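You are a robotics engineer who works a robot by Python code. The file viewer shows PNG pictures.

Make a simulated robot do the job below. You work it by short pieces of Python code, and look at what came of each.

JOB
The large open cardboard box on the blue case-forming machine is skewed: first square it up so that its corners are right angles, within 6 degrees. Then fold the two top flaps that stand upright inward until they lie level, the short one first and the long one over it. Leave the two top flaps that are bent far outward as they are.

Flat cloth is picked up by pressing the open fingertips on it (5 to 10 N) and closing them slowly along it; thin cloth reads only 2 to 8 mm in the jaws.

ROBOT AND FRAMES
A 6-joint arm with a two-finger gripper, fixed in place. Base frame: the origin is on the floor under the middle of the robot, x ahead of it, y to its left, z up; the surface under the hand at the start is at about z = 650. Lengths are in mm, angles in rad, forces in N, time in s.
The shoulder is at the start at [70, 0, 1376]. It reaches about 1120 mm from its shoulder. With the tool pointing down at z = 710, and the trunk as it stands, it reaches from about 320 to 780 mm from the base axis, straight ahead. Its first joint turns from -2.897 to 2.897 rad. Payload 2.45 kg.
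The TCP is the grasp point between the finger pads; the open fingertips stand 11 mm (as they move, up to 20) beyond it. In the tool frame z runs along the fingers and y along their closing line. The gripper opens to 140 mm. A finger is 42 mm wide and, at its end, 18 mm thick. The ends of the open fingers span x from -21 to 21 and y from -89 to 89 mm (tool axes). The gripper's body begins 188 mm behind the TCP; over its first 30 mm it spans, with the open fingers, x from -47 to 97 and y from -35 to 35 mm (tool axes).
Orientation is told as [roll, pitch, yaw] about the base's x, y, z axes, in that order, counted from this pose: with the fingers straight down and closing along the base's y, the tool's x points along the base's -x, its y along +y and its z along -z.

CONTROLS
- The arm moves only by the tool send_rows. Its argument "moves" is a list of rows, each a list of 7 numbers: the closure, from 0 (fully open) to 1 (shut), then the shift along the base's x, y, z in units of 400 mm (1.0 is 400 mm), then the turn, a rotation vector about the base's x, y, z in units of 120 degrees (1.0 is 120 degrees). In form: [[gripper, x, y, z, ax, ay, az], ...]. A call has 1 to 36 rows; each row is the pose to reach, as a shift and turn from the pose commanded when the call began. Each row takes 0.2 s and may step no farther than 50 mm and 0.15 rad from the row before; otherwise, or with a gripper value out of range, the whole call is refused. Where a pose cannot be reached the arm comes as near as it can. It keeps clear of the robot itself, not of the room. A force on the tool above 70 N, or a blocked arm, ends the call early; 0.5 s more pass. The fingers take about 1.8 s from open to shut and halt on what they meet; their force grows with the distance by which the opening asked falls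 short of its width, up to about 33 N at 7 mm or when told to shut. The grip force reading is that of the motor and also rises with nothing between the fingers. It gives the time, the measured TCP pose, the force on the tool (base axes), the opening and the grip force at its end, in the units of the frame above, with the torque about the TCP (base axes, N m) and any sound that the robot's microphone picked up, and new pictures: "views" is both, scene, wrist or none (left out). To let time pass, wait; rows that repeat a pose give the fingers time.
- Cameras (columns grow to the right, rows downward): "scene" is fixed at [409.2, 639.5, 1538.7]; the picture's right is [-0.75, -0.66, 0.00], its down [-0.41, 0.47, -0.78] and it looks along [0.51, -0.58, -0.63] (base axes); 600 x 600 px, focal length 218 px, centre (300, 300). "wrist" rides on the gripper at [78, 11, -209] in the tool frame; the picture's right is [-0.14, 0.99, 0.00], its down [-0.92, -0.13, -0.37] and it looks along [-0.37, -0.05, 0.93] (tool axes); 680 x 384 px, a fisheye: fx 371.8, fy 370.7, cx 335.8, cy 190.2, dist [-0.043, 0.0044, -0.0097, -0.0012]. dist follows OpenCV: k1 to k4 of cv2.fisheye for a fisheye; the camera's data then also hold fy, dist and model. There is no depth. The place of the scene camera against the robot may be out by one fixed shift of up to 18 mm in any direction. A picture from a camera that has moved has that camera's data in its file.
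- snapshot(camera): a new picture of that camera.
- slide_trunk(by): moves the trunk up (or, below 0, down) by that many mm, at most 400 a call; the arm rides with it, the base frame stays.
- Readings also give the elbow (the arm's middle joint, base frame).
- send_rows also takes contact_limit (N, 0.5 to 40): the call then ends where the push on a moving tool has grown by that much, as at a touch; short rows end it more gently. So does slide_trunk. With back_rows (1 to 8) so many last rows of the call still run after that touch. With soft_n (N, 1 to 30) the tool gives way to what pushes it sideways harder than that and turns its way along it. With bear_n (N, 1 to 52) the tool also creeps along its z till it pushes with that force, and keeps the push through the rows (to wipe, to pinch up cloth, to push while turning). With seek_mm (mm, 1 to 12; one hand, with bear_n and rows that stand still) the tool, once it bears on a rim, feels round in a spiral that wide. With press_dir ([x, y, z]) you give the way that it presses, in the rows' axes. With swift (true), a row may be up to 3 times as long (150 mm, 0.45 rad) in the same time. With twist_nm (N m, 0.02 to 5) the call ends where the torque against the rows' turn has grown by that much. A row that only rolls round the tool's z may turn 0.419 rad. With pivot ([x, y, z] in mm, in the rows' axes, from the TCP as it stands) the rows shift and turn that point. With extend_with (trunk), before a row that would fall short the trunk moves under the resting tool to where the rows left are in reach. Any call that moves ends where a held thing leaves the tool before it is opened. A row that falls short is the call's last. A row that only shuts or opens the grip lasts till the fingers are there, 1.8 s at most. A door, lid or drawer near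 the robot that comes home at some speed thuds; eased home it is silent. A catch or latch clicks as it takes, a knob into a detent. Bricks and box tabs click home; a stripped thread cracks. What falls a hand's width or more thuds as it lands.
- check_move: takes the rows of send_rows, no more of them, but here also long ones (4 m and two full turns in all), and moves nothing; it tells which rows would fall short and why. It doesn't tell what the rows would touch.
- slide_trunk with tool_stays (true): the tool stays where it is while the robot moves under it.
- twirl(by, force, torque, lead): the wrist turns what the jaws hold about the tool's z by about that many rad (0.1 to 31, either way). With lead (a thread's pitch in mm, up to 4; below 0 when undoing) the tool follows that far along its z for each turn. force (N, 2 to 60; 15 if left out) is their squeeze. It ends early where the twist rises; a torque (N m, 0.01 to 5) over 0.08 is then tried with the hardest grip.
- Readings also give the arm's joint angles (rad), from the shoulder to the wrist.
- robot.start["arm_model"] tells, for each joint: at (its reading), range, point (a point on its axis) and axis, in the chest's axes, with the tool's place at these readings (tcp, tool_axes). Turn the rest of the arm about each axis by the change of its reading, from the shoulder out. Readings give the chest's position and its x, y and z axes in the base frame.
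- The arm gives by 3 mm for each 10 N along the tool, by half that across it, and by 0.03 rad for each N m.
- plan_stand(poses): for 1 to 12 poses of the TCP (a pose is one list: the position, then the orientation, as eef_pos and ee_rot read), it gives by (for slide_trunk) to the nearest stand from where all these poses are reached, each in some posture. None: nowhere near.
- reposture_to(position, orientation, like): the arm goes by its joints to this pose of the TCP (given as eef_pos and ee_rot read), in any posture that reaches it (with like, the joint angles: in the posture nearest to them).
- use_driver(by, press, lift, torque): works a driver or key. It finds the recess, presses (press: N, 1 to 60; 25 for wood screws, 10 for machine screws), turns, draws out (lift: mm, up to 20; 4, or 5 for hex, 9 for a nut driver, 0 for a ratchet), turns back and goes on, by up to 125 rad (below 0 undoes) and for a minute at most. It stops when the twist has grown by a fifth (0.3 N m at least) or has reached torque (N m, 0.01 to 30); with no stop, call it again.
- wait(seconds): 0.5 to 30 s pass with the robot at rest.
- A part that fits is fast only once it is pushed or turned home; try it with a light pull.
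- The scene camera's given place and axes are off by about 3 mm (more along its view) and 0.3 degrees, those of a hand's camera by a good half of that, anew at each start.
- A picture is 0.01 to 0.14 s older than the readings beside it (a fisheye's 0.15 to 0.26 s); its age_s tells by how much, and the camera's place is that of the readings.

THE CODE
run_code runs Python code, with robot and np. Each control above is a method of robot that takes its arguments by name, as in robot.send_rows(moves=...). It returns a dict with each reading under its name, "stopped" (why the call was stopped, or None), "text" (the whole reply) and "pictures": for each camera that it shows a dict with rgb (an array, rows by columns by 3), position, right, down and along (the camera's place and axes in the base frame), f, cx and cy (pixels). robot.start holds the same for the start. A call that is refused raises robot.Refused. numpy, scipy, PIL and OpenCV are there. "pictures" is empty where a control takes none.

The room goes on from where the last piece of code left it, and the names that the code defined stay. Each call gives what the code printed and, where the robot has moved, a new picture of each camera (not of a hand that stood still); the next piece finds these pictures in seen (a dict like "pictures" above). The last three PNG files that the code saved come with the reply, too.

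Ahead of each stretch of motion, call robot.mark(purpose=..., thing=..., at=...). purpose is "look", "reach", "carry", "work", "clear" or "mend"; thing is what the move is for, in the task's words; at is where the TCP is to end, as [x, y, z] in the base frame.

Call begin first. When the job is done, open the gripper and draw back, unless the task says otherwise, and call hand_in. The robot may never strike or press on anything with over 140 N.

Request:
begin()

```text
The code runs in /workdir/runs/start0.
time_s: 0.0
eef_pos: [492.8, 311.5, 1420.9]
ee_rot: [0.0, -0.001, 0.0]
force: [-0.3, -0.4, 0.8]
ft_torque: [-0.05, 0.04, -0.03]
finger_gap: 139.9
grasp_force: 0.0
joint angles: [-0.635, 0.244, 0.0, 1.504, 0.0, 1.391, 0.635]
elbow: [182.4, 83.8, 1769.4]
trunk travel left (down, up): [-186.0, 44.0]
chest position: [39.2, -0.2, 1375.5]
chest axes: [[1.0, -0.0002, 0.0], [0.0002, 1.0, 0.0], [0.0, 0.0, 1.0]]
at 0 s; pictures: scene, wrist
```

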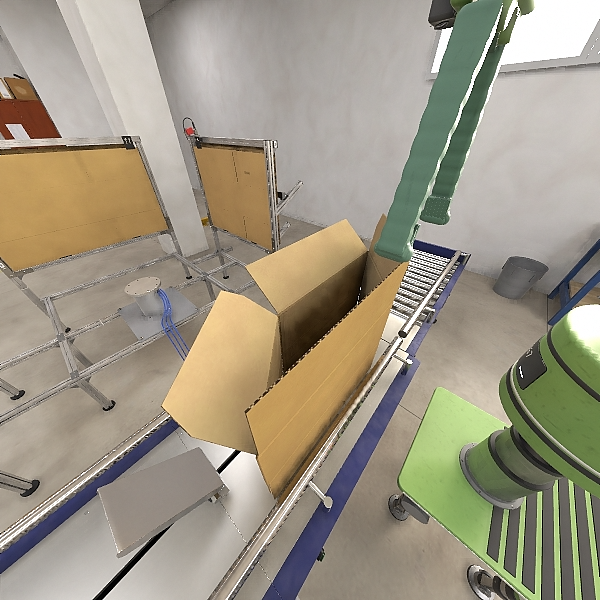

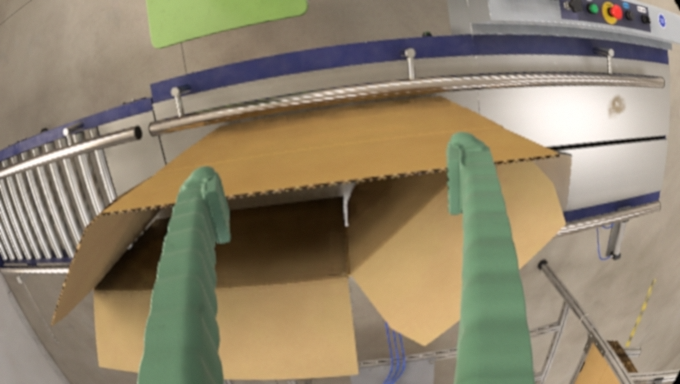

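```python
from PIL import Image
import cv2, json
s=robot.start
for k,v in s.items():
    if k not in('pictures',): print(k, v)
for c,p in s['pictures'].items():
    print(c,{k:v for k,v in p.items() if k!='rgb'})
    im=Image.fromarray(p['rgb']); im.resize((im.width*2,im.height*2),Image.LANCZOS).save(f'{c}0.png')
```

```text
stopped None
text time_s: 0.0
eef_pos: [492.8, 311.5, 1420.9]
ee_rot: [0.0, -0.001, 0.0]
force: [-0.3, -0.4, 0.8]
ft_torque: [-0.05, 0.04, -0.03]
finger_gap: 139.9
grasp_force: 0.0
joint angles: [-0.635, 0.244, 0.0, 1.504, 0.0, 1.391, 0.635]
elbow: [182.4, 83.8, 1769.4]
trunk travel left (down, up): [-186.0, 44.0]
chest position: [39.2, -0.2, 1375.5]
chest axes: [[1.0, -0.0002, 0.0], [0.0002, 1.0, 0.0], [0.0, 0.0, 1.0]]
time_s 0.0
eef_pos [492.8, 311.5, 1420.9]
ee_rot [0.0, -0.001, 0.0]
force [-0.3, -0.4, 0.8]
ft_torque [-0.05, 0.04, -0.03]
finger_gap 139.9
grasp_force 0.0
joint angles [-0.635, 0.244, 0.0, 1.504, 0.0, 1.391, 0.635]
elbow [182.4, 83.8, 1769.4]
trunk travel left (down, up) [-186.0, 44.0]
chest position [39.2, -0.2, 1375.5]
chest axes [[1.0, -0.0002, 0.0], [0.0002, 1.0, 0.0], [0.0, 0.0, 1.0]]
arm_model {'at': [-0.6353, 0.24504, 0.0, 1.50482, 0.0, 1.39173, 0.63565], 'range': [[-2.86234, 2.86234], [-1.46608, 2.05949], [0.0, 0.0], [0.03491, 2.56563], [-2.86234, 2.86234], [-2.00713, 2.00713], [-3.00197, 3.00197]], 'point': [[30.0, 0.0, -175.0], [30.0, 0.0, 0.0], [54.4, 18.0, 121.1], [142.5, 83.0, 393.8], [245.6, 159.0, 411.4], [452.4, 311.4, 364.9], [452.4, 311.4, 294.9]], 'axis': [[0.0, 0.0, -1.0], [-0.5935, 0.8049, 0.0], [0.0, 0.0, 0.0], [-0.5935, 0.8049, 0.0], [0.792, 0.584, -0.1781], [-0.5935, 0.8049, -0.0001], [0.0, -0.0001, -1.0]], 'slides': [False, False, False, False, False, False, False], 'tcp': [452.4, 311.4, 44.9], 'tool_axes':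 [[-1.0, 0.0002, 0.0], [0.0002, 1.0, -0.0001], [0.0, -0.0001, -1.0]]}
scene {'position': array([ 409.2,  639.5, 1538.7]), 'right': array([-0.7508, -0.6606,  0.    ]), 'down': array([-0.4146,  0.4712, -0.7786]), 'along': array([ 0.5143, -0.5845, -0.6276]), 'f': 218.3, 'cx': 300.0, 'cy': 300.0, 'age_s': 0.083}
wrist {'position': array([ 414.9,  322.4, 1630.6]), 'right': array([1.381e-01, 9.904e-01, 1.000e-04]), 'down': array([ 0.9211, -0.1285,  0.3674]), 'along': array([ 0.364 , -0.0506, -0.9301]), 'f': 371.8, 'cx': 335.8, 'cy': 190.2, 'fy': 370.7, 'dist': array([-0.043 ,  0.0044, -0.0097, -0.0012]), 'model': 'fisheye', 'age_s': 0.203}
at 0 s; pictures: scene0.png, wrist0.png
```

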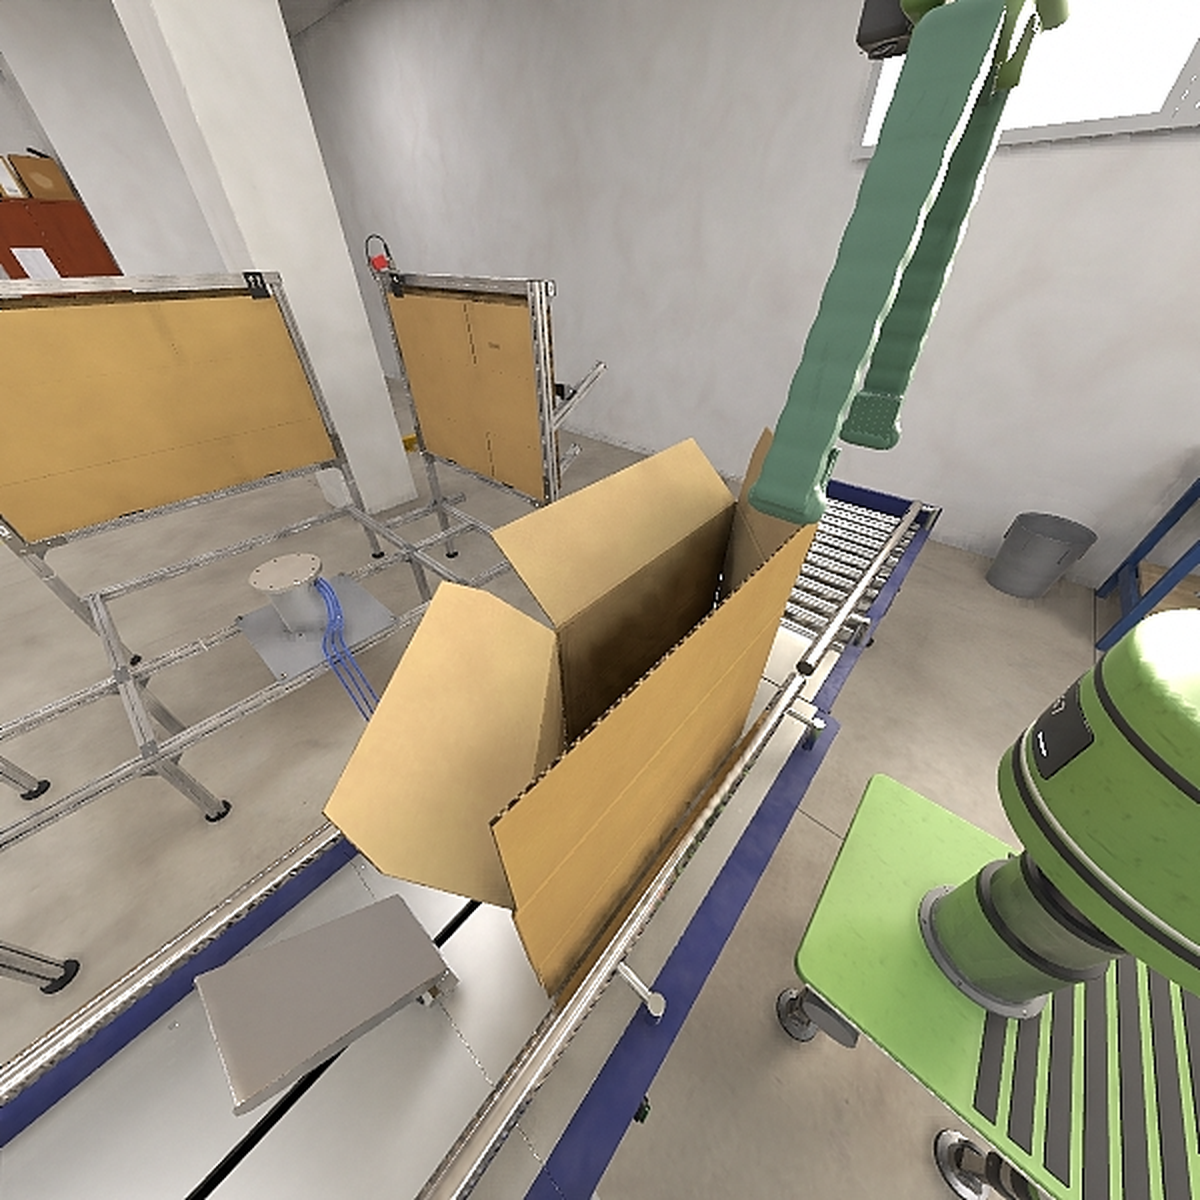

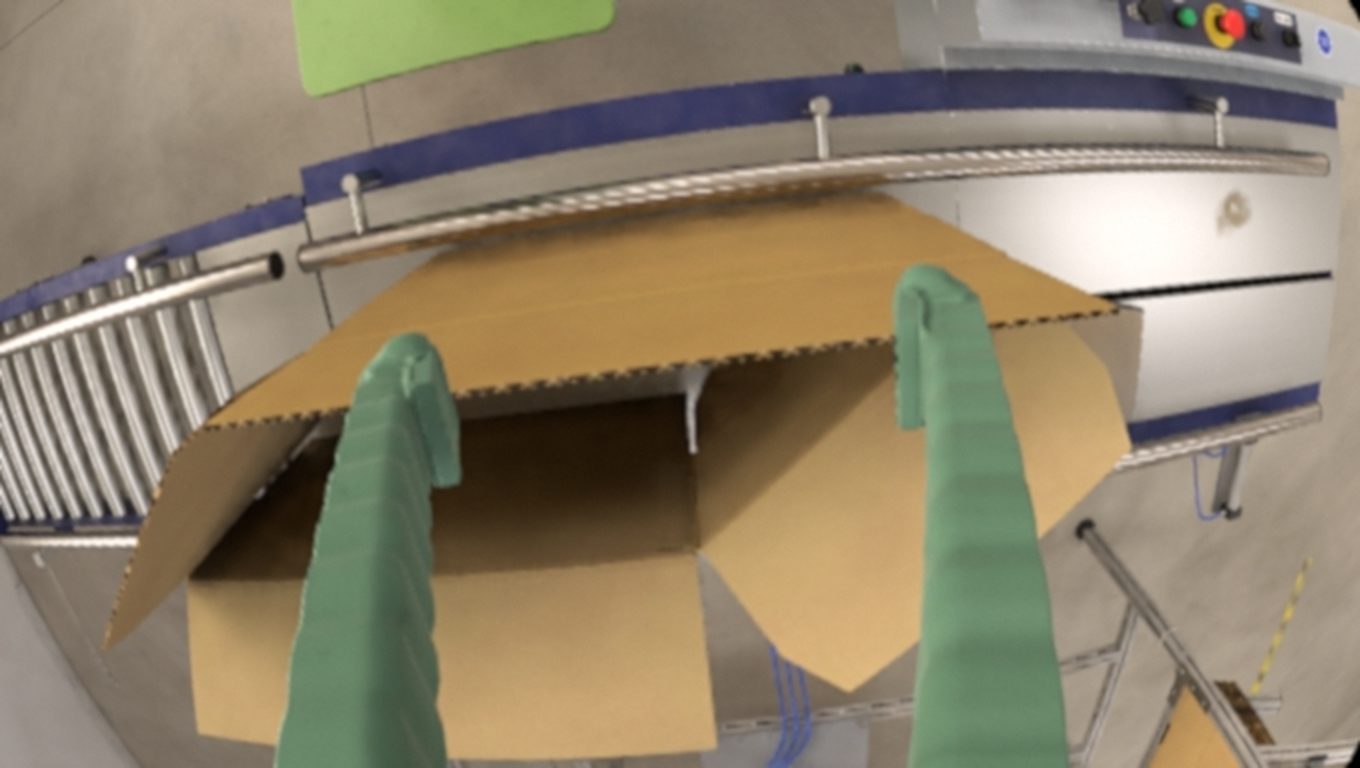

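```python
P0=s['pictures']
def ray(c,u,v):
    if c.get('model')=='fisheye':
        K=np.array([[c['f'],0,c['cx']],[0,c['fy'],c['cy']],[0,0,1.]])
        xd=(u-c['cx'])/c['f']; yd=(v-c['cy'])/c['fy']; td=np.hypot(xd,yd); t=td; k=c['dist']
        for i in range(50):
            f=t*(1+k[0]*t**2+k[1]*t**4+k[2]*t**6+k[3]*t**8)-td
            t-=f/(1+3*k[0]*t**2+5*k[1]*t**4+7*k[2]*t**6+9*k[3]*t**8)
        d=np.array([np.sin(t)*xd/td,np.sin(t)*yd/td,np.cos(t)])
    else:
        d=np.array([(u-c['cx'])/c['f'],(v-c['cy'])/c['f'],1.])
    w=d[0]*np.array(c['right'])+d[1]*np.array(c['down'])+d[2]*np.array(c['along'])
    return np.array(c['position'],float),w/np.linalg.norm(w)
def proj(c,p):
    d=np.array(p,float)-c['position']; x,y,z=d@c['right'],d@c['down'],d@c['along']
    if c.get('model')=='fisheye':
        r=np.hypot(x,y); t=np.arctan2(r,z); k=c['dist']; td=t*(1+k[0]*t**2+k[1]*t**4+k[2]*t**6+k[3]*t**8)
        return np.array([c['cx']+c['f']*td*x/r,c['cy']+c['fy']*td*y/r])
    return np.array([c['cx']+c['f']*x/z,c['cy']+c['f']*y/z])
def tri(obs):
    A=np.zeros((3,3));b=np.zeros(3);R=[]
    for c,u,v in obs:
        o,d=ray(c,u,v);M=np.eye(3)-np.outer(d,d);A+=M;b+=M@o;R.append((o,M))
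    p=np.linalg.solve(A,b)
    return p.round(1),[round(float(np.linalg.norm(M@(p-o))),1) for o,M in R]
def atz(c,u,v,z):
    o,d=ray(c,u,v);return (o+d*(z-o[2])/d[2]).round(1)
from PIL import ImageDraw
def crop(c,box,sc,name,grid=20,gamma=1.0,lines=None):
    a=c['rgb']
    if gamma!=1: a=(255*(a/255.)**gamma).astype(np.uint8)
    im=Image.fromarray(a).crop(box); im=im.resize((im.width*sc,im.height*sc),Image.BICUBIC)
    d=ImageDraw.Draw(im)
    for x in range((box[0]//grid+1)*grid,box[2],grid):
        X=(x-box[0]+.5)*sc; d.line([X,0,X,8],fill=(255,0,0)); d.text((X+2,8),str(x),fill=(255,0,0))
        for y in range((box[1]//grid+1)*grid,box[3],grid):
            Y=(y-box[1]+.5)*sc; d.ellipse([X-1,Y-1,X+1,Y+1],fill=(0,255,255))
    for y in range((box[1]//grid+1)*grid,box[3],grid):
        Y=(y-box[1]+.5)*sc; d.line([0,Y,8,Y],fill=(255,0,0)); d.text((10,Y-5),str(y),fill=(255,0,0))
    if lines:
        for (a,b) in lines:
            pts=[tuple((proj(c,np.array(a)*(1-t)+np.array(b)*t)-box[:2]+.5)*sc) for t in np.linspace(0,1,15)]
            d.line(pts,fill=(255,0,255),width=1)
    im.save(name)
crop(P0['scene'],(150,200,430,510),4,'a.png')
crop(P0['wrist'],(30,70,370,384),4,'b.png',gamma=.7)
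crop(P0['wrist'],(320,60,660,384),4,'c.png',gamma=.7)
```

```text
at 0 s; pictures: a.png, b.png, c.png
```

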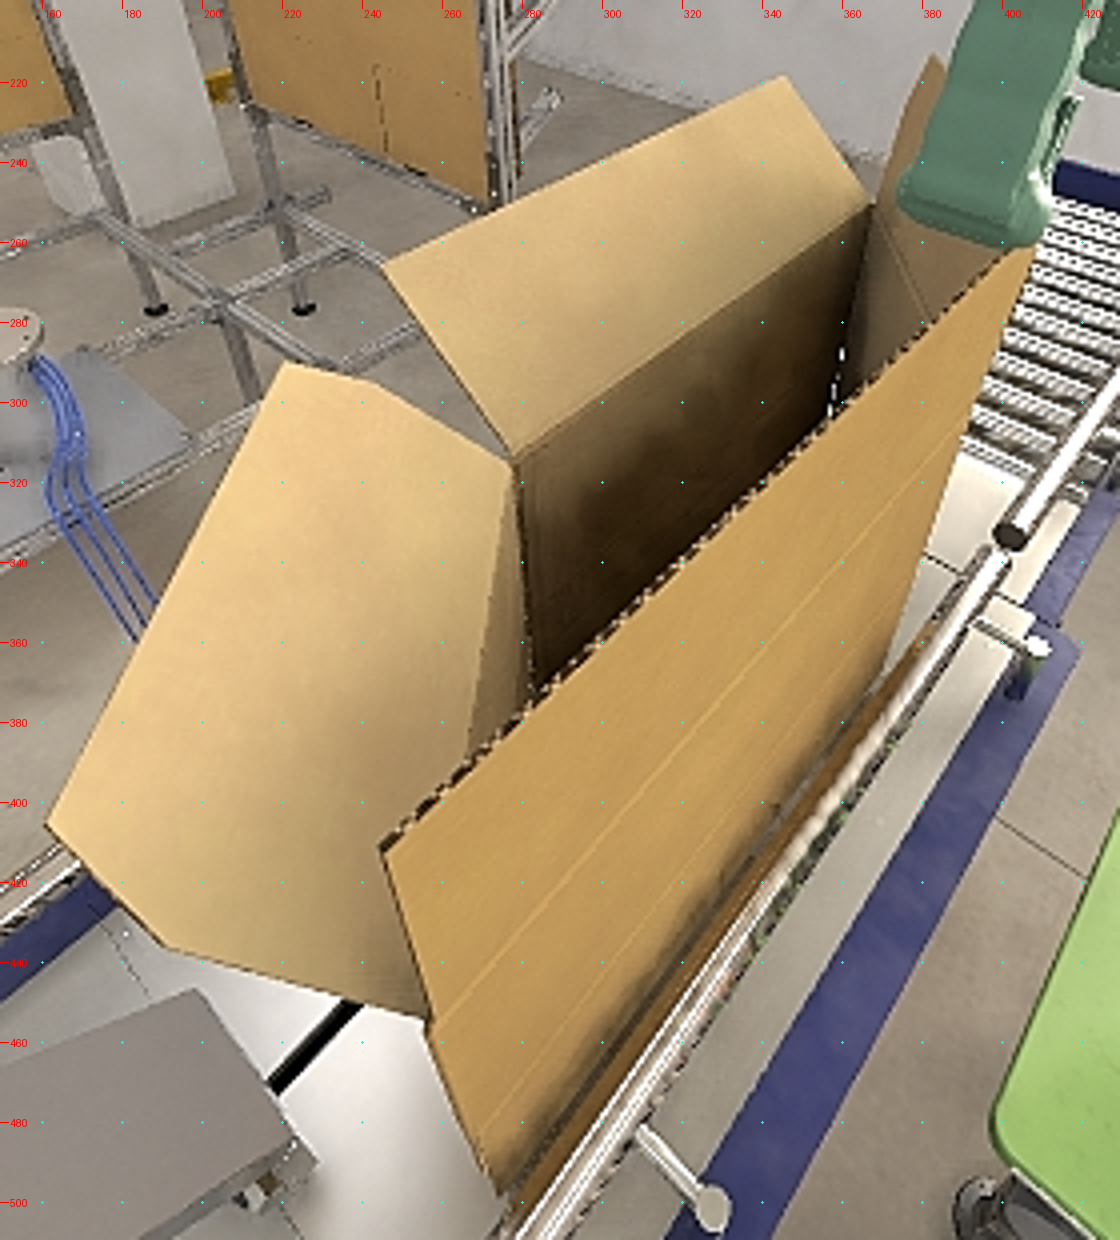

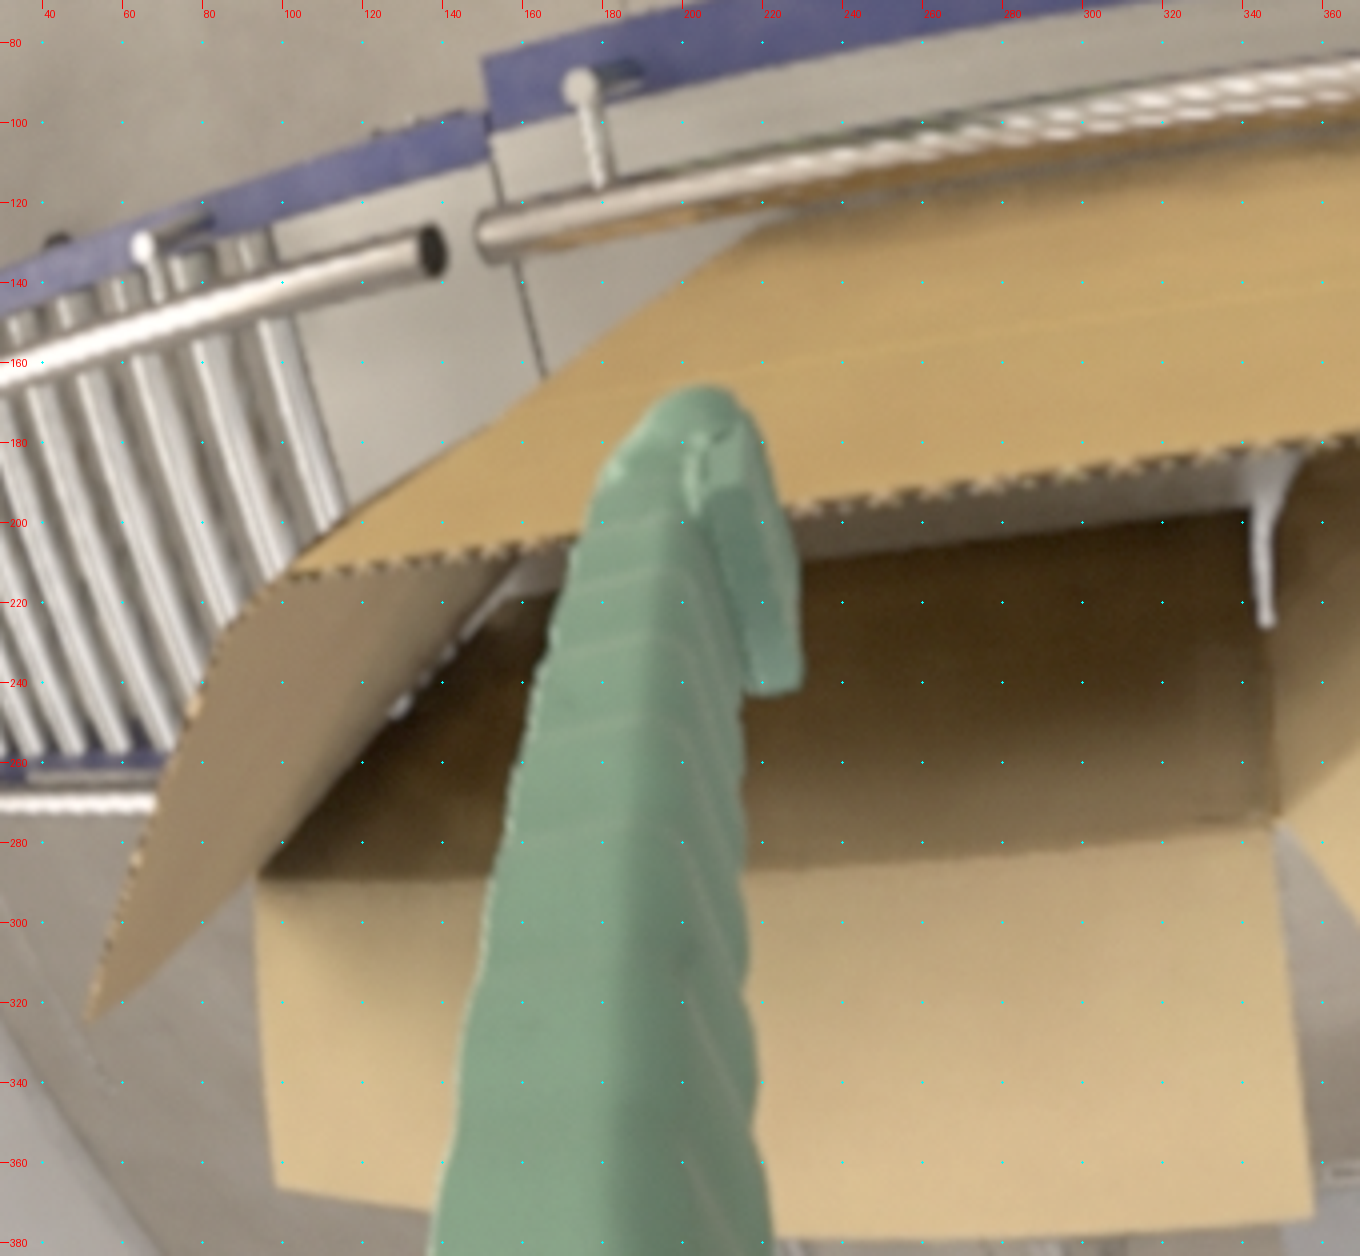

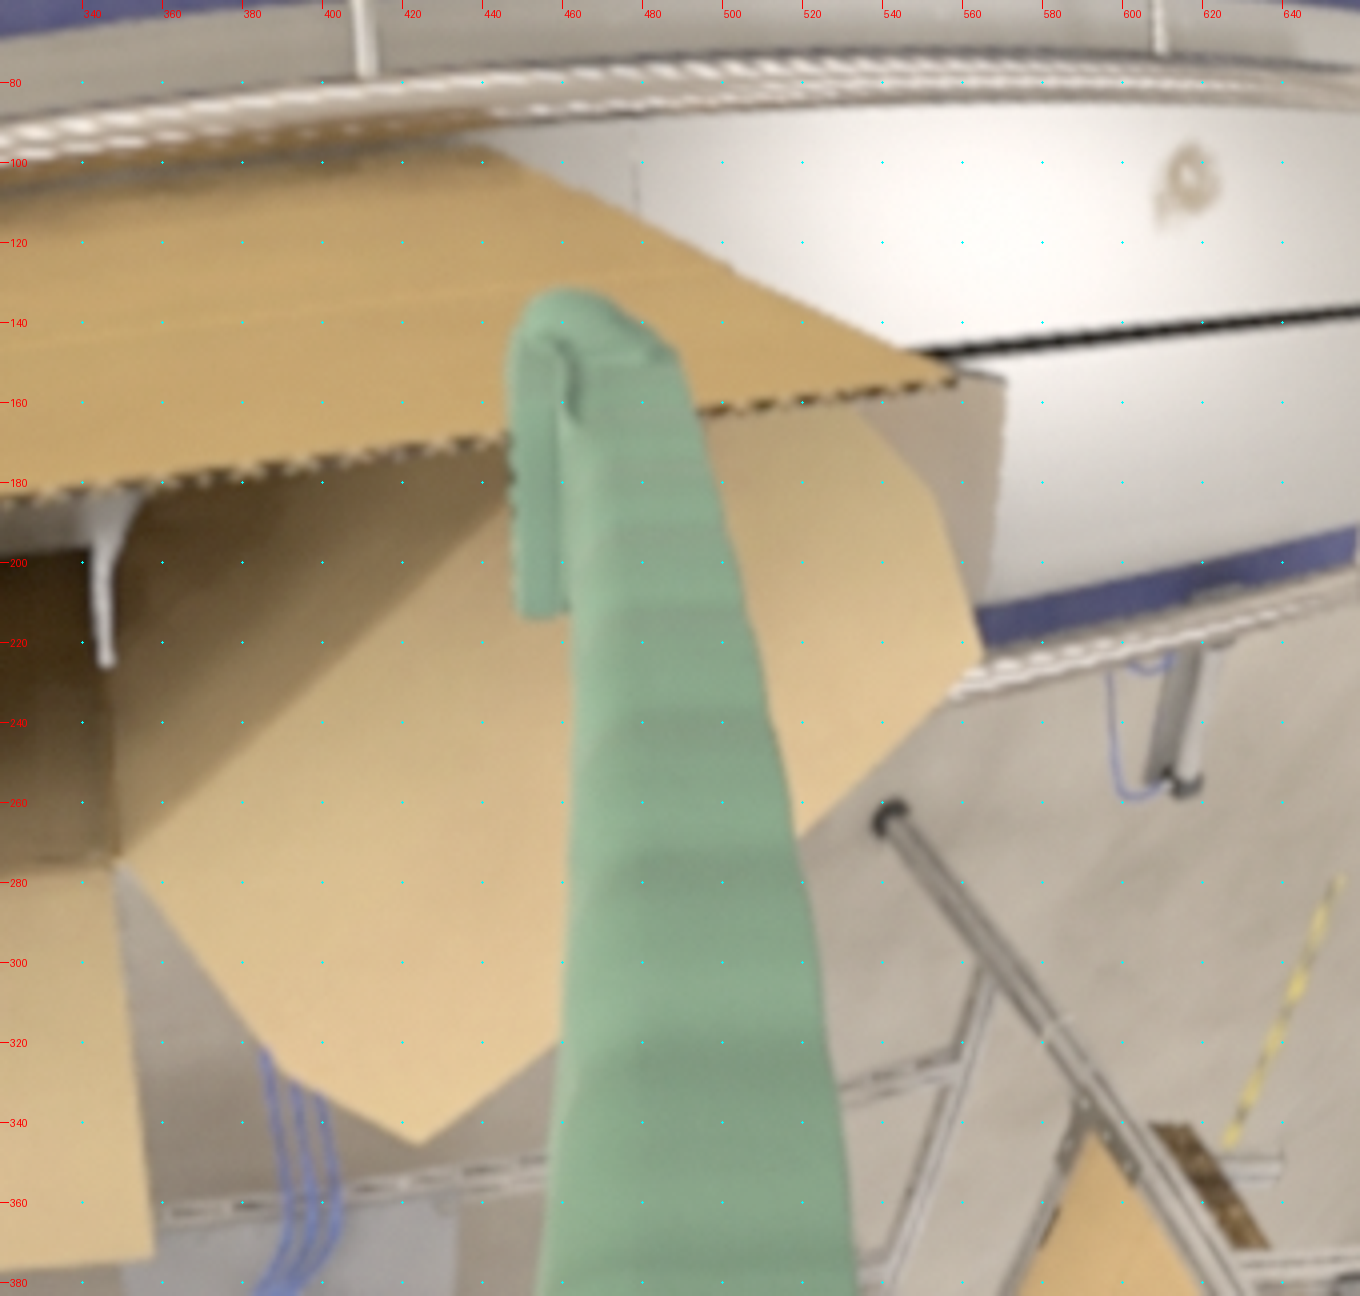

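```python
S,W=P0['scene'],P0['wrist']
pts={
'nearflap top +y':((245,412),(559,154.5)),
'nearflap top -y':((408,259),(100,213.5)),
'near rim +y':((256.5,455),(502,127)),
'near rim -y':((390,306),(153,175)),
'far rim +y':((277.5,314.5),(348,275)),
'far rim -y':((367,250.5),(93.5,289)),
'farflap tip +y':((244.8,266),(358,374)),
'farflap tip -y':((345.5,218.5),(98,366)),
'outshort tip far':((220.5,290),(423.5,345.5)),
'outshort mid far':((243,295),(389,327)),
'outshort tip near':((161,405.5),(565.5,223)),
'outshort mid near':((191,436),(552.5,182)),
'upshort tip far':((383,213),(51,326)),
'post1':((327.5,501.5),(409.5,52.5)),
'post2':((409,361.5),(174.5,91)),
'rail end':((398,339),(149,129)),
'rail2 end':((402,333),(137,132)),
'blue corner':((419.5,362),(150,84)),
'plate corner':((117,556),(571,154)),
'base corner':((437,386),(152,48)),
}
for k,(a,b) in pts.items(): print(k,*tri([(S,*a),(W,*b)]))
crop(S,(0,380,330,600),4,'a.png')
```

```text
nearflap top +y [ 556.3  587.9 1237.6] [2.9, 2.9]
nearflap top -y [ 567.   -59.9 1202.8] [3.5, 3.5]
near rim +y [ 564.9  590.3 1046.8] [1.6, 1.6]
near rim -y [575.9 -67.6 995.8] [4.7, 4.7]
far rim +y [ 816.5  289.7 1049. ] [0.4, 0.4]
far rim -y [ 812.1 -315.7 1056.5] [0.8, 0.8]
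farflap tip +y [ 961.4  287.5 1176.1] [1.0, 1.0]
farflap tip -y [ 955.8 -317.9 1179.6] [0.1, 0.1]
outshort tip far [ 913.5  411.2 1169.2] [0.4, 0.4]
outshort mid far [ 893.9  354.4 1127.3] [0.6, 0.6]
outshort tip near [ 704.4  663.5 1167.2] [1.7, 1.7]
outshort mid near [ 646.   654.3 1125. ] [2.0, 2.0]
upshort tip far [ 770.6 -295.1 1249.8] [1.8, 1.8]
post1 [434.2 499.4 728.4] [2.7, 2.7]
post2 [432.7 -97.4 740.3] [2.2, 2.2]
rail end [ 519.8 -210.9  720.6] [0.5, 0.5]
rail2 end [ 517.7 -240.7  740.6] [0.5, 0.5]
blue corner [ 395.7 -222.2  638.3] [1.8, 1.8]
plate corner [684.3 856.7 898.9] [1.9, 1.9]
base corner [ 275.5 -268.5  495.7] [0.5, 0.5]
at 0 s; pictures: a.png
```

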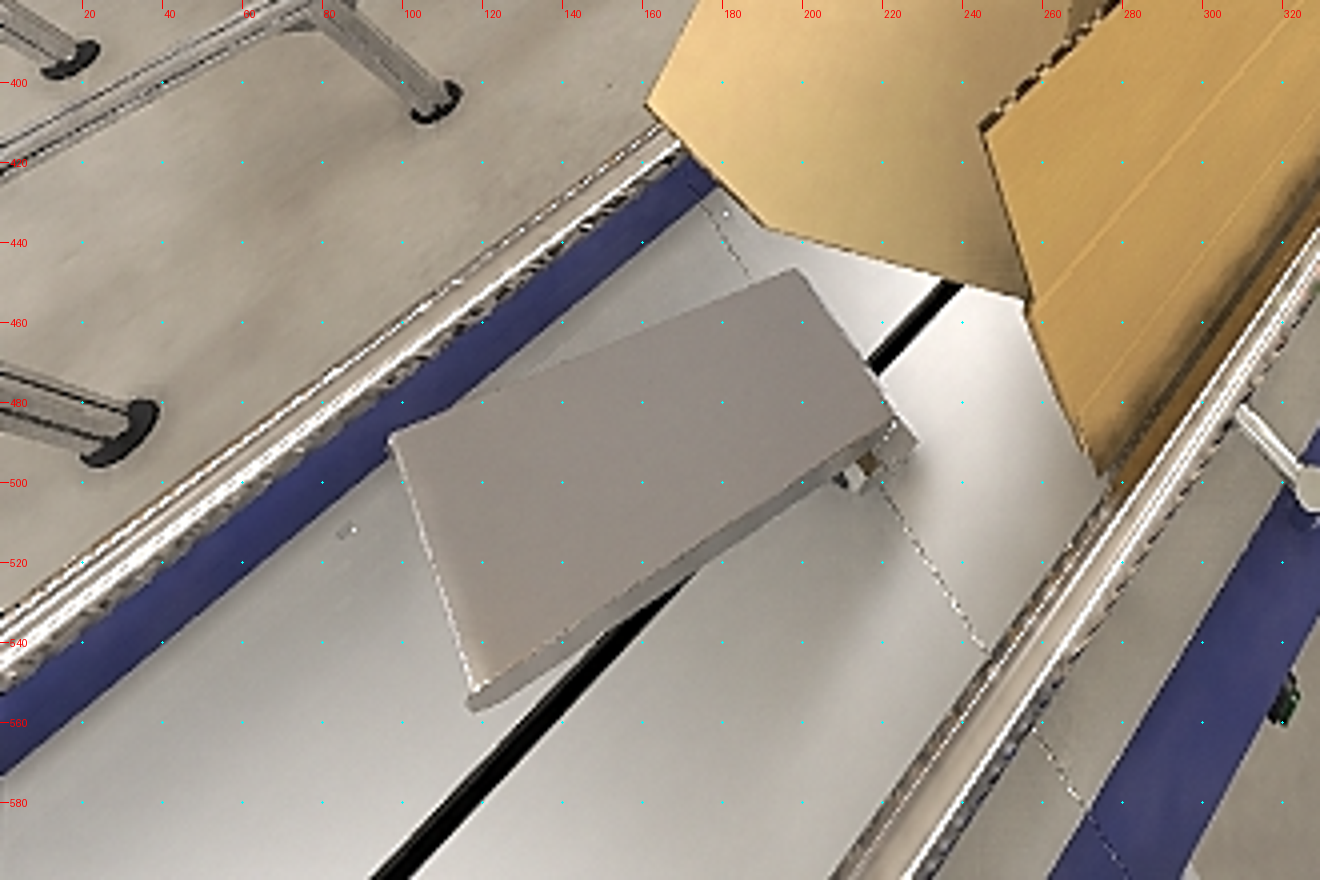

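```python
from scipy.optimize import least_squares
from scipy.spatial.transform import Rotation as Rot
Z=np.array([0,0,1.])
def model(q):
    x,y,yaw,sk,L,Wd,H,F,a1,a2,a3,a4=q[:12]
    A=np.array([x,y,H]); el=np.array([-np.sin(yaw),np.cos(yaw),0]); es=np.array([np.cos(yaw-sk),np.sin(yaw-sk),0])
    B=A+L*el; D=A+Wd*es; C=B+Wd*es
    nl=np.array([el[1],-el[0],0]); ns=np.array([-es[1],es[0],0])
    f1=np.cos(a1)*Z+np.sin(a1)*nl; f2=np.cos(a2)*Z+np.sin(a2)*ns
    f3=np.cos(a3)*Z+np.sin(a3)*nl; f4=np.cos(a4)*Z+np.sin(a4)*ns
    ch=q[12]
    return dict(A=A,B=B,C=C,D=D,At=A+F*f1,Bt=B+F*f1,Ct=C+F*f3,Dt=D+F*f3,
      As=A+F*f2+ch*es,Ds=D+F*f2-ch*es,Bs=B+F*f4+ch*es,Cs=C+F*f4-ch*es,
      Am=A+.65*F*f2,Dm=D+.65*F*f2,Bm=B+.65*F*f4,Cm=C+.65*F*f4,
      A0=A-(H-650)*Z,B0=B-(H-650)*Z,C0=C-(H-650)*Z,D0=D-(H-650)*Z)
E=['A B','B C','C D','D A','A At','At Bt','Bt B','C Ct','Ct Dt','Dt D','A Am','Am As','As Ds','Ds Dm','Dm D','B Bm','Bm Bs','Bs Cs','Cs Cm','Cm C','A A0','B B0','C C0','D D0','A0 B0','C0 D0']
def lines(q):
    m=model(q);return [(m[e.split()[0]],m[e.split()[1]]) for e in E]
nm={'Bt':'nearflap top +y','At':'nearflap top -y','B':'near rim +y','C':'far rim +y','D':'far rim -y','Ct':'farflap tip +y','Dt':'farflap tip -y','Cs':'outshort tip far','Bs':'outshort tip near','Ds':'upshort tip far'}
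def res(q):
    m=model(q);r=[]
    for k,n in nm.items():
        r+=list(proj(S,m[k])-pts[n][0])+list(proj(W,m[k])-pts[n][1])
    return np.array(r)
o=least_squares(res,[562,-15,0,.87,605,392,1050,195,0,0,.85,.9,30],loss='soft_l1')
q0=o.x;print(q0.round(3),o.fun.round(1)); print({k:v.round() for k,v in model(q0).items()})
for n,u in {'slot1':(237,451),'slot2':(95,599),'plate base near':(229,490),'blue far in':(178,426),'blue far in2':(0,573),'near blue in':(271,598)}.items(): print(n,atz(S,*u,650))
for n,u in {'far rail':(165,415),'far rail2':(0,542),'near rail':(220,598)}.items(): print(n,atz(S,*u,730))
crop(S,(150,200,430,510),4,'a.png',lines=lines(q0))
crop(W,(0,0,680,384),2,'b.png',grid=40,lines=lines(q0))
crop(S,(350,0,560,280),4,'c.png')
```

```text
[ 5.662030e+02 -2.690700e+01 -0.000000e+00  8.730000e-01  6.169500e+02
  3.937530e+02  1.044882e+03  1.946800e+02 -4.700000e-02 -1.010000e-01
  8.390000e-01  8.930000e-01  3.220900e+01] [-3.4 -1.3  1.3 -1.4  2.  -6.5  0.4 -0.2 -0.8 -1.  -0.8 -0.4 -0.3  0.2
 -0.6 -0.1 -0.4  0.9  0.   0.  -0.9 -0.1  0.4 -0.1 -0.4  0.  -0.5  0.5
  0.   0.2 -0.7 -0.5  0.  -0.4 -0.6 -1.7 -1.6  0.6 -0.5 -0.1]
{'A': array([ 566.,  -27., 1045.]), 'B': array([ 566.,  590., 1045.]), 'C': array([ 819.,  288., 1045.]), 'D': array([ 819., -329., 1045.]), 'At': array([ 557.,  -27., 1239.]), 'Bt': array([ 557.,  590., 1239.]), 'Ct': array([ 964.,  288., 1175.]), 'Dt': array([ 964., -329., 1175.]), 'As': array([ 572.,  -64., 1239.]), 'Ds': array([ 784., -317., 1239.]), 'Bs': array([ 703.,  663., 1167.]), 'Cs': array([ 915.,  411., 1167.]), 'Am': array([ 556.,  -35., 1171.]), 'Dm': array([ 810., -337., 1171.]), 'Bm': array([ 642.,  653., 1124.]), 'Cm': array([ 895.,  352., 1124.]), 'A0': array([566., -27., 650.]), 'B0': array([566., 590., 650.]), 'C0':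 array([819., 288., 650.]), 'D0': array([ 819., -329.,  650.])}
slot1 [747.7 587.7 650. ]
slot2 [751.  996.9 650. ]
plate base near [679.9 667.1 650. ]
blue far in [982.4 686.3 650. ]
blue far in2 [ 979.5 1146.   650. ]
near blue in [434.5 716.5 650. ]
far rail [1001.6  695.8  730. ]
far rail2 [ 998.6 1098.3  730. ]
near rail [516.1 783.4 730. ]
at 0 s; pictures: a.png, b.png, c.png
```

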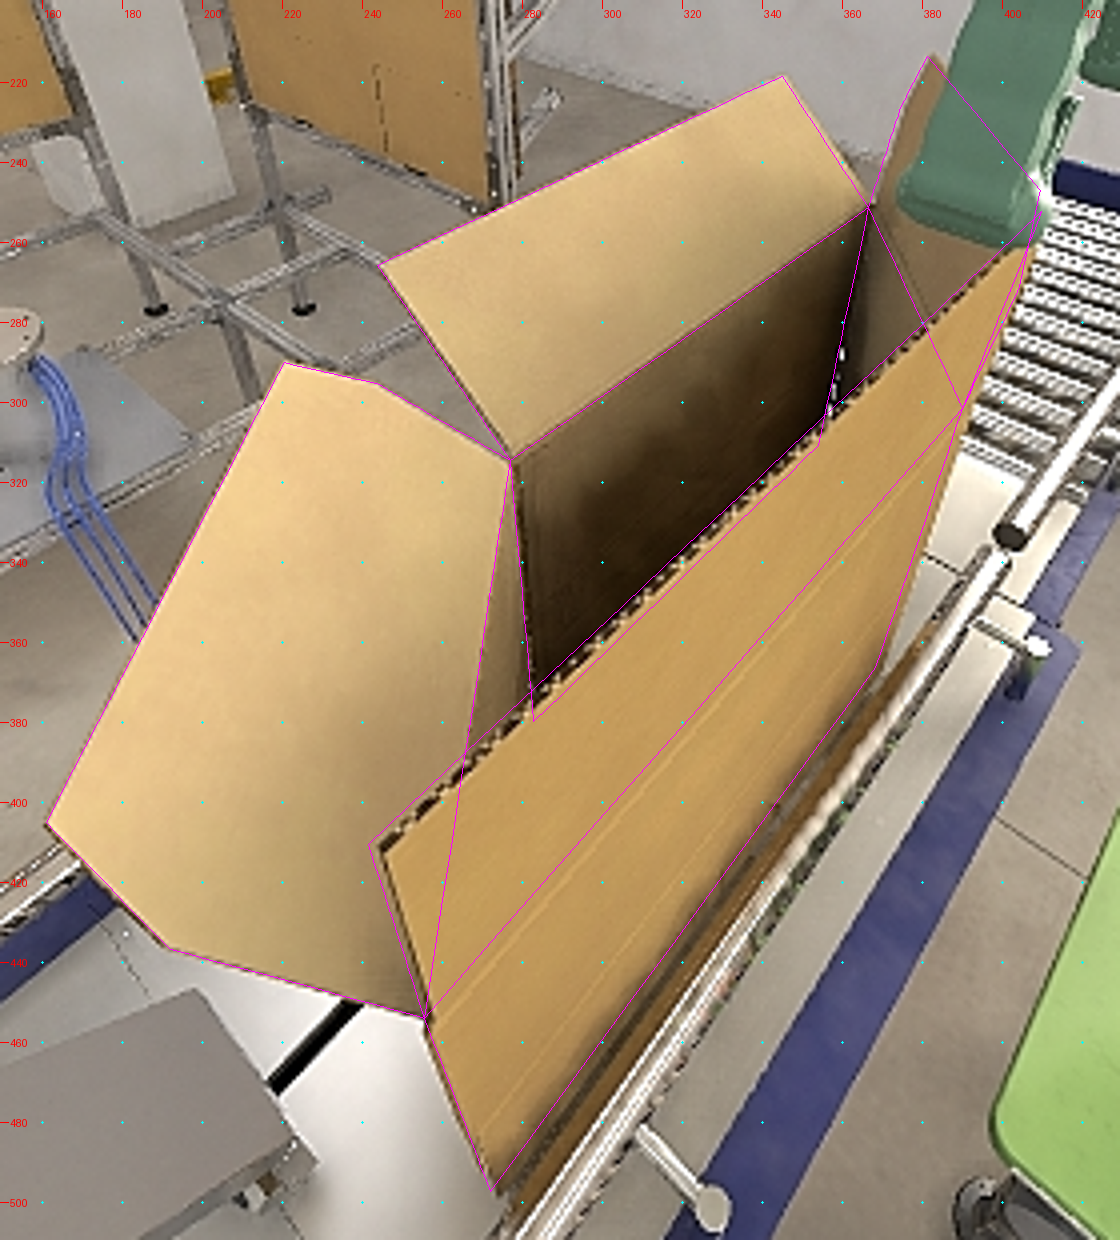

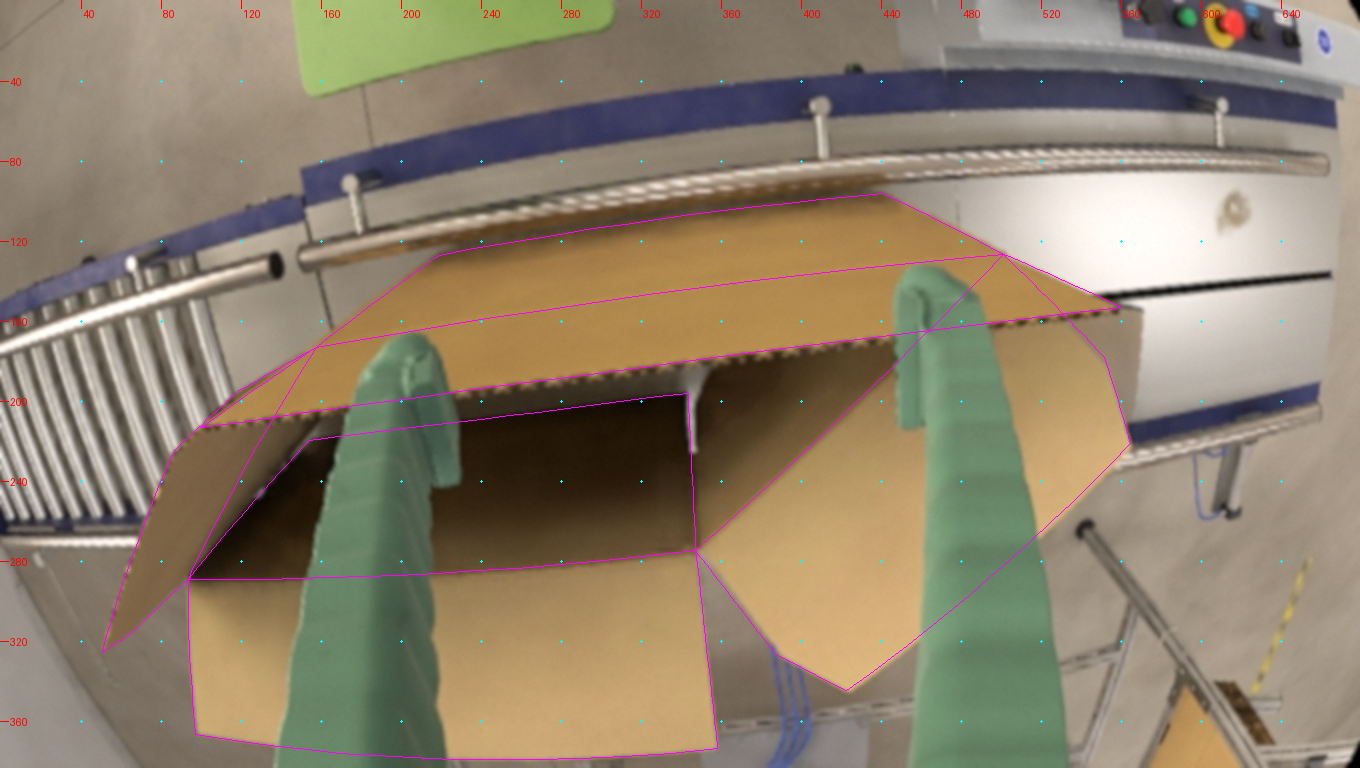

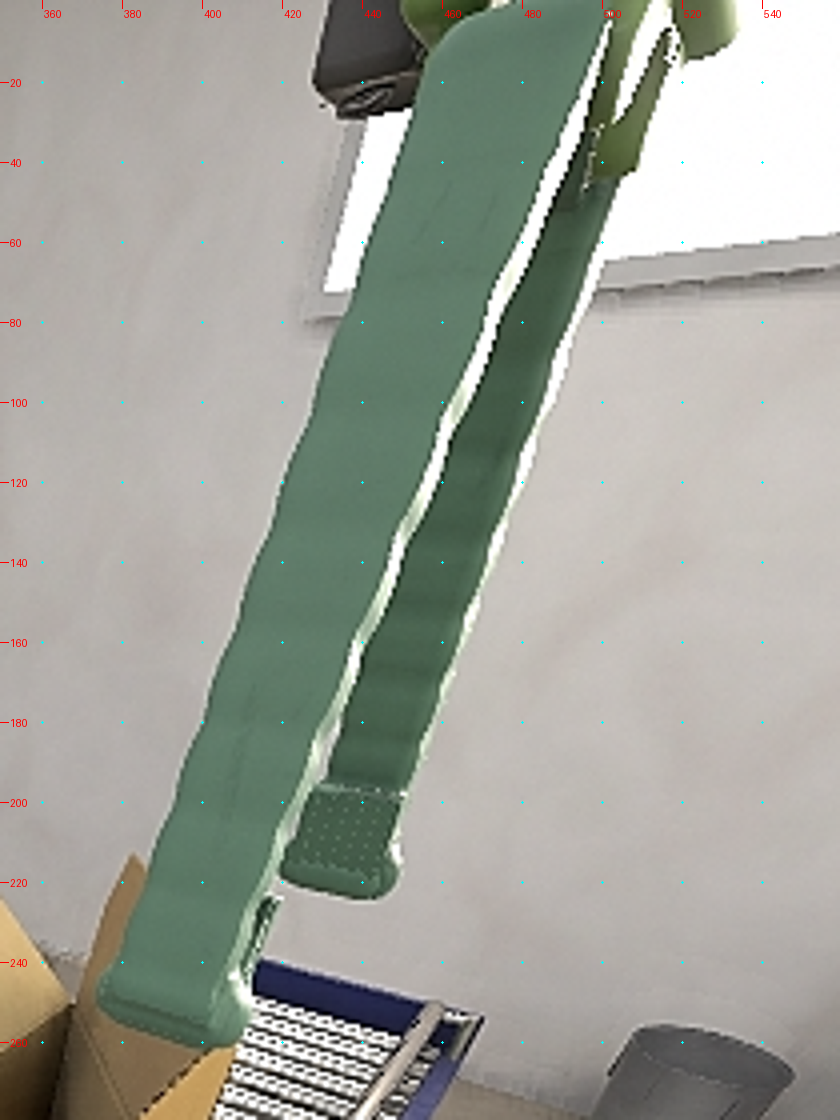

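```python
cmd={'p':np.array(s['eef_pos'],float),'R':Rot.from_euler('xyz',s['ee_rot'])}
def mkrows(path):
    rows=[]
    for g,p,R in path:
        rows.append([float(g)]+list(map(float,(np.array(p)-cmd['p'])/400))+list(map(float,(R*cmd['R'].inv()).as_rotvec()/np.radians(120))))
    return rows
def show(r):
    print({k:r.get(k) for k in('stopped','time_s','eef_pos','ee_rot','force','ft_torque','finger_gap','grasp_force','joint angles')})
    for l in r['text'].split('\n'):
        if 'sound' in l.lower() or 'short' in l.lower() or 'mean' in l.lower(): print(l)
def go(path,**kw):
    r=robot.send_rows(moves=mkrows(path),**kw)
    if r['stopped']:
        cmd['p']=np.array(r['eef_pos'],float);cmd['R']=Rot.from_euler('xyz',r['ee_rot']);print(r['text'])
    else:
        cmd['p']=np.array(path[-1][1],float);cmd['R']=path[-1][2]
    show(r);return r
def RZ(a): return Rot.from_euler('z',a)
def ease(n): 
    t=np.arange(1,n+1)/n; return t*t*(3-2*t)
A=np.array([562,-22.]);sk=.873;rg=200
G=A+rg*np.array([np.cos(sk),-np.sin(sk)])
p0=cmd['p'].copy();p1=np.array([*G,1300])
path=[(0.35*t,np.array([*(p0[:2]+(p1-p0)[:2]*t),p0[2]+(p1[2]-p0[2])*t**2]),RZ(-sk*t)) for t in ease(18)]
test=[path[-1],(0,[*G,1085],RZ(-sk))]+[(0,[*(A+rg*np.array([np.cos(a),np.sin(a)])),1085],RZ(a)) for a in(-.6,-.3,0,.15)]+[(0,[760,200,1020],RZ(0)),(0,[700,285,1020],RZ(0)),(0,[500,285,1150],RZ(0))]
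print(robot.check_move(moves=mkrows(test))['text'])
robot.mark(purpose='reach',thing='upright short flap of the box',at=p1.tolist())
r=go(path)
```

```text
every row is in reach
{'stopped': None, 'time_s': 4.1, 'eef_pos': [690.5, -175.6, 1300.4], 'ee_rot': [-0.001, -0.002, -0.874], 'force': [-0.6, 0.2, 0.6], 'ft_torque': [-0.01, -0.04, 0.01], 'finger_gap': 92.9, 'grasp_force': 0.0, 'joint angles': [0.276, 0.595, 0.0, 1.285, 0.0, 1.262, 0.599]}
at 4 s; pictures: scene, wrist
```

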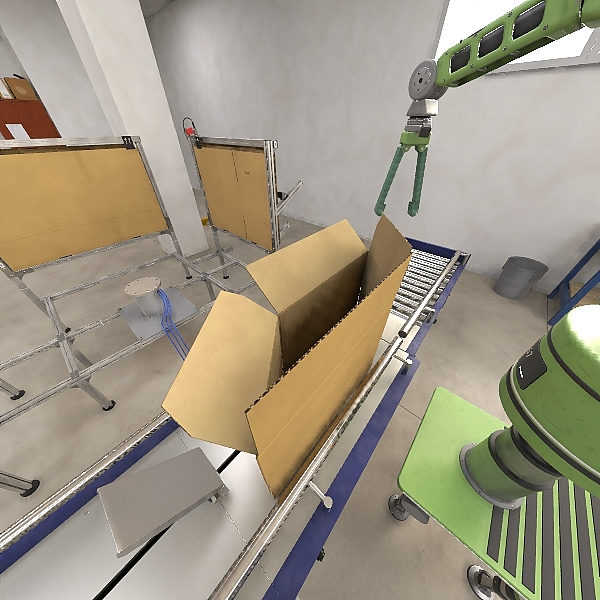

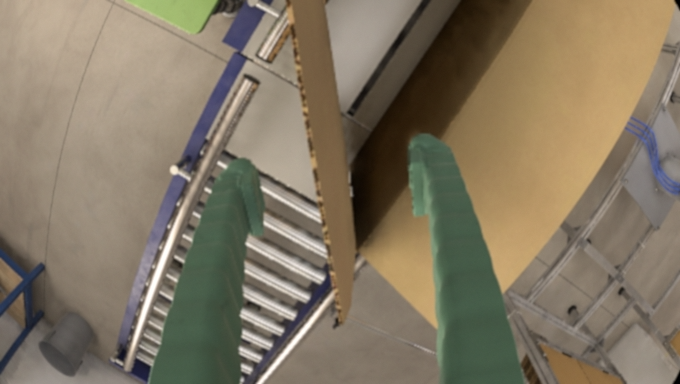

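```python
S1,W1=seen['scene'],seen['wrist']
crop(W1,(220,0,480,350),4,'b.png',lines=lines(q0),gamma=.8)
crop(W1,(220,0,480,350),4,'c.png',gamma=.8)
crop(S1,(330,190,440,380),7,'a.png',grid=10)
print(W1['position'])
```

```text
[ 648.1 -109.5 1509.3]
at 4 s; pictures: b.png, c.png, a.png
```

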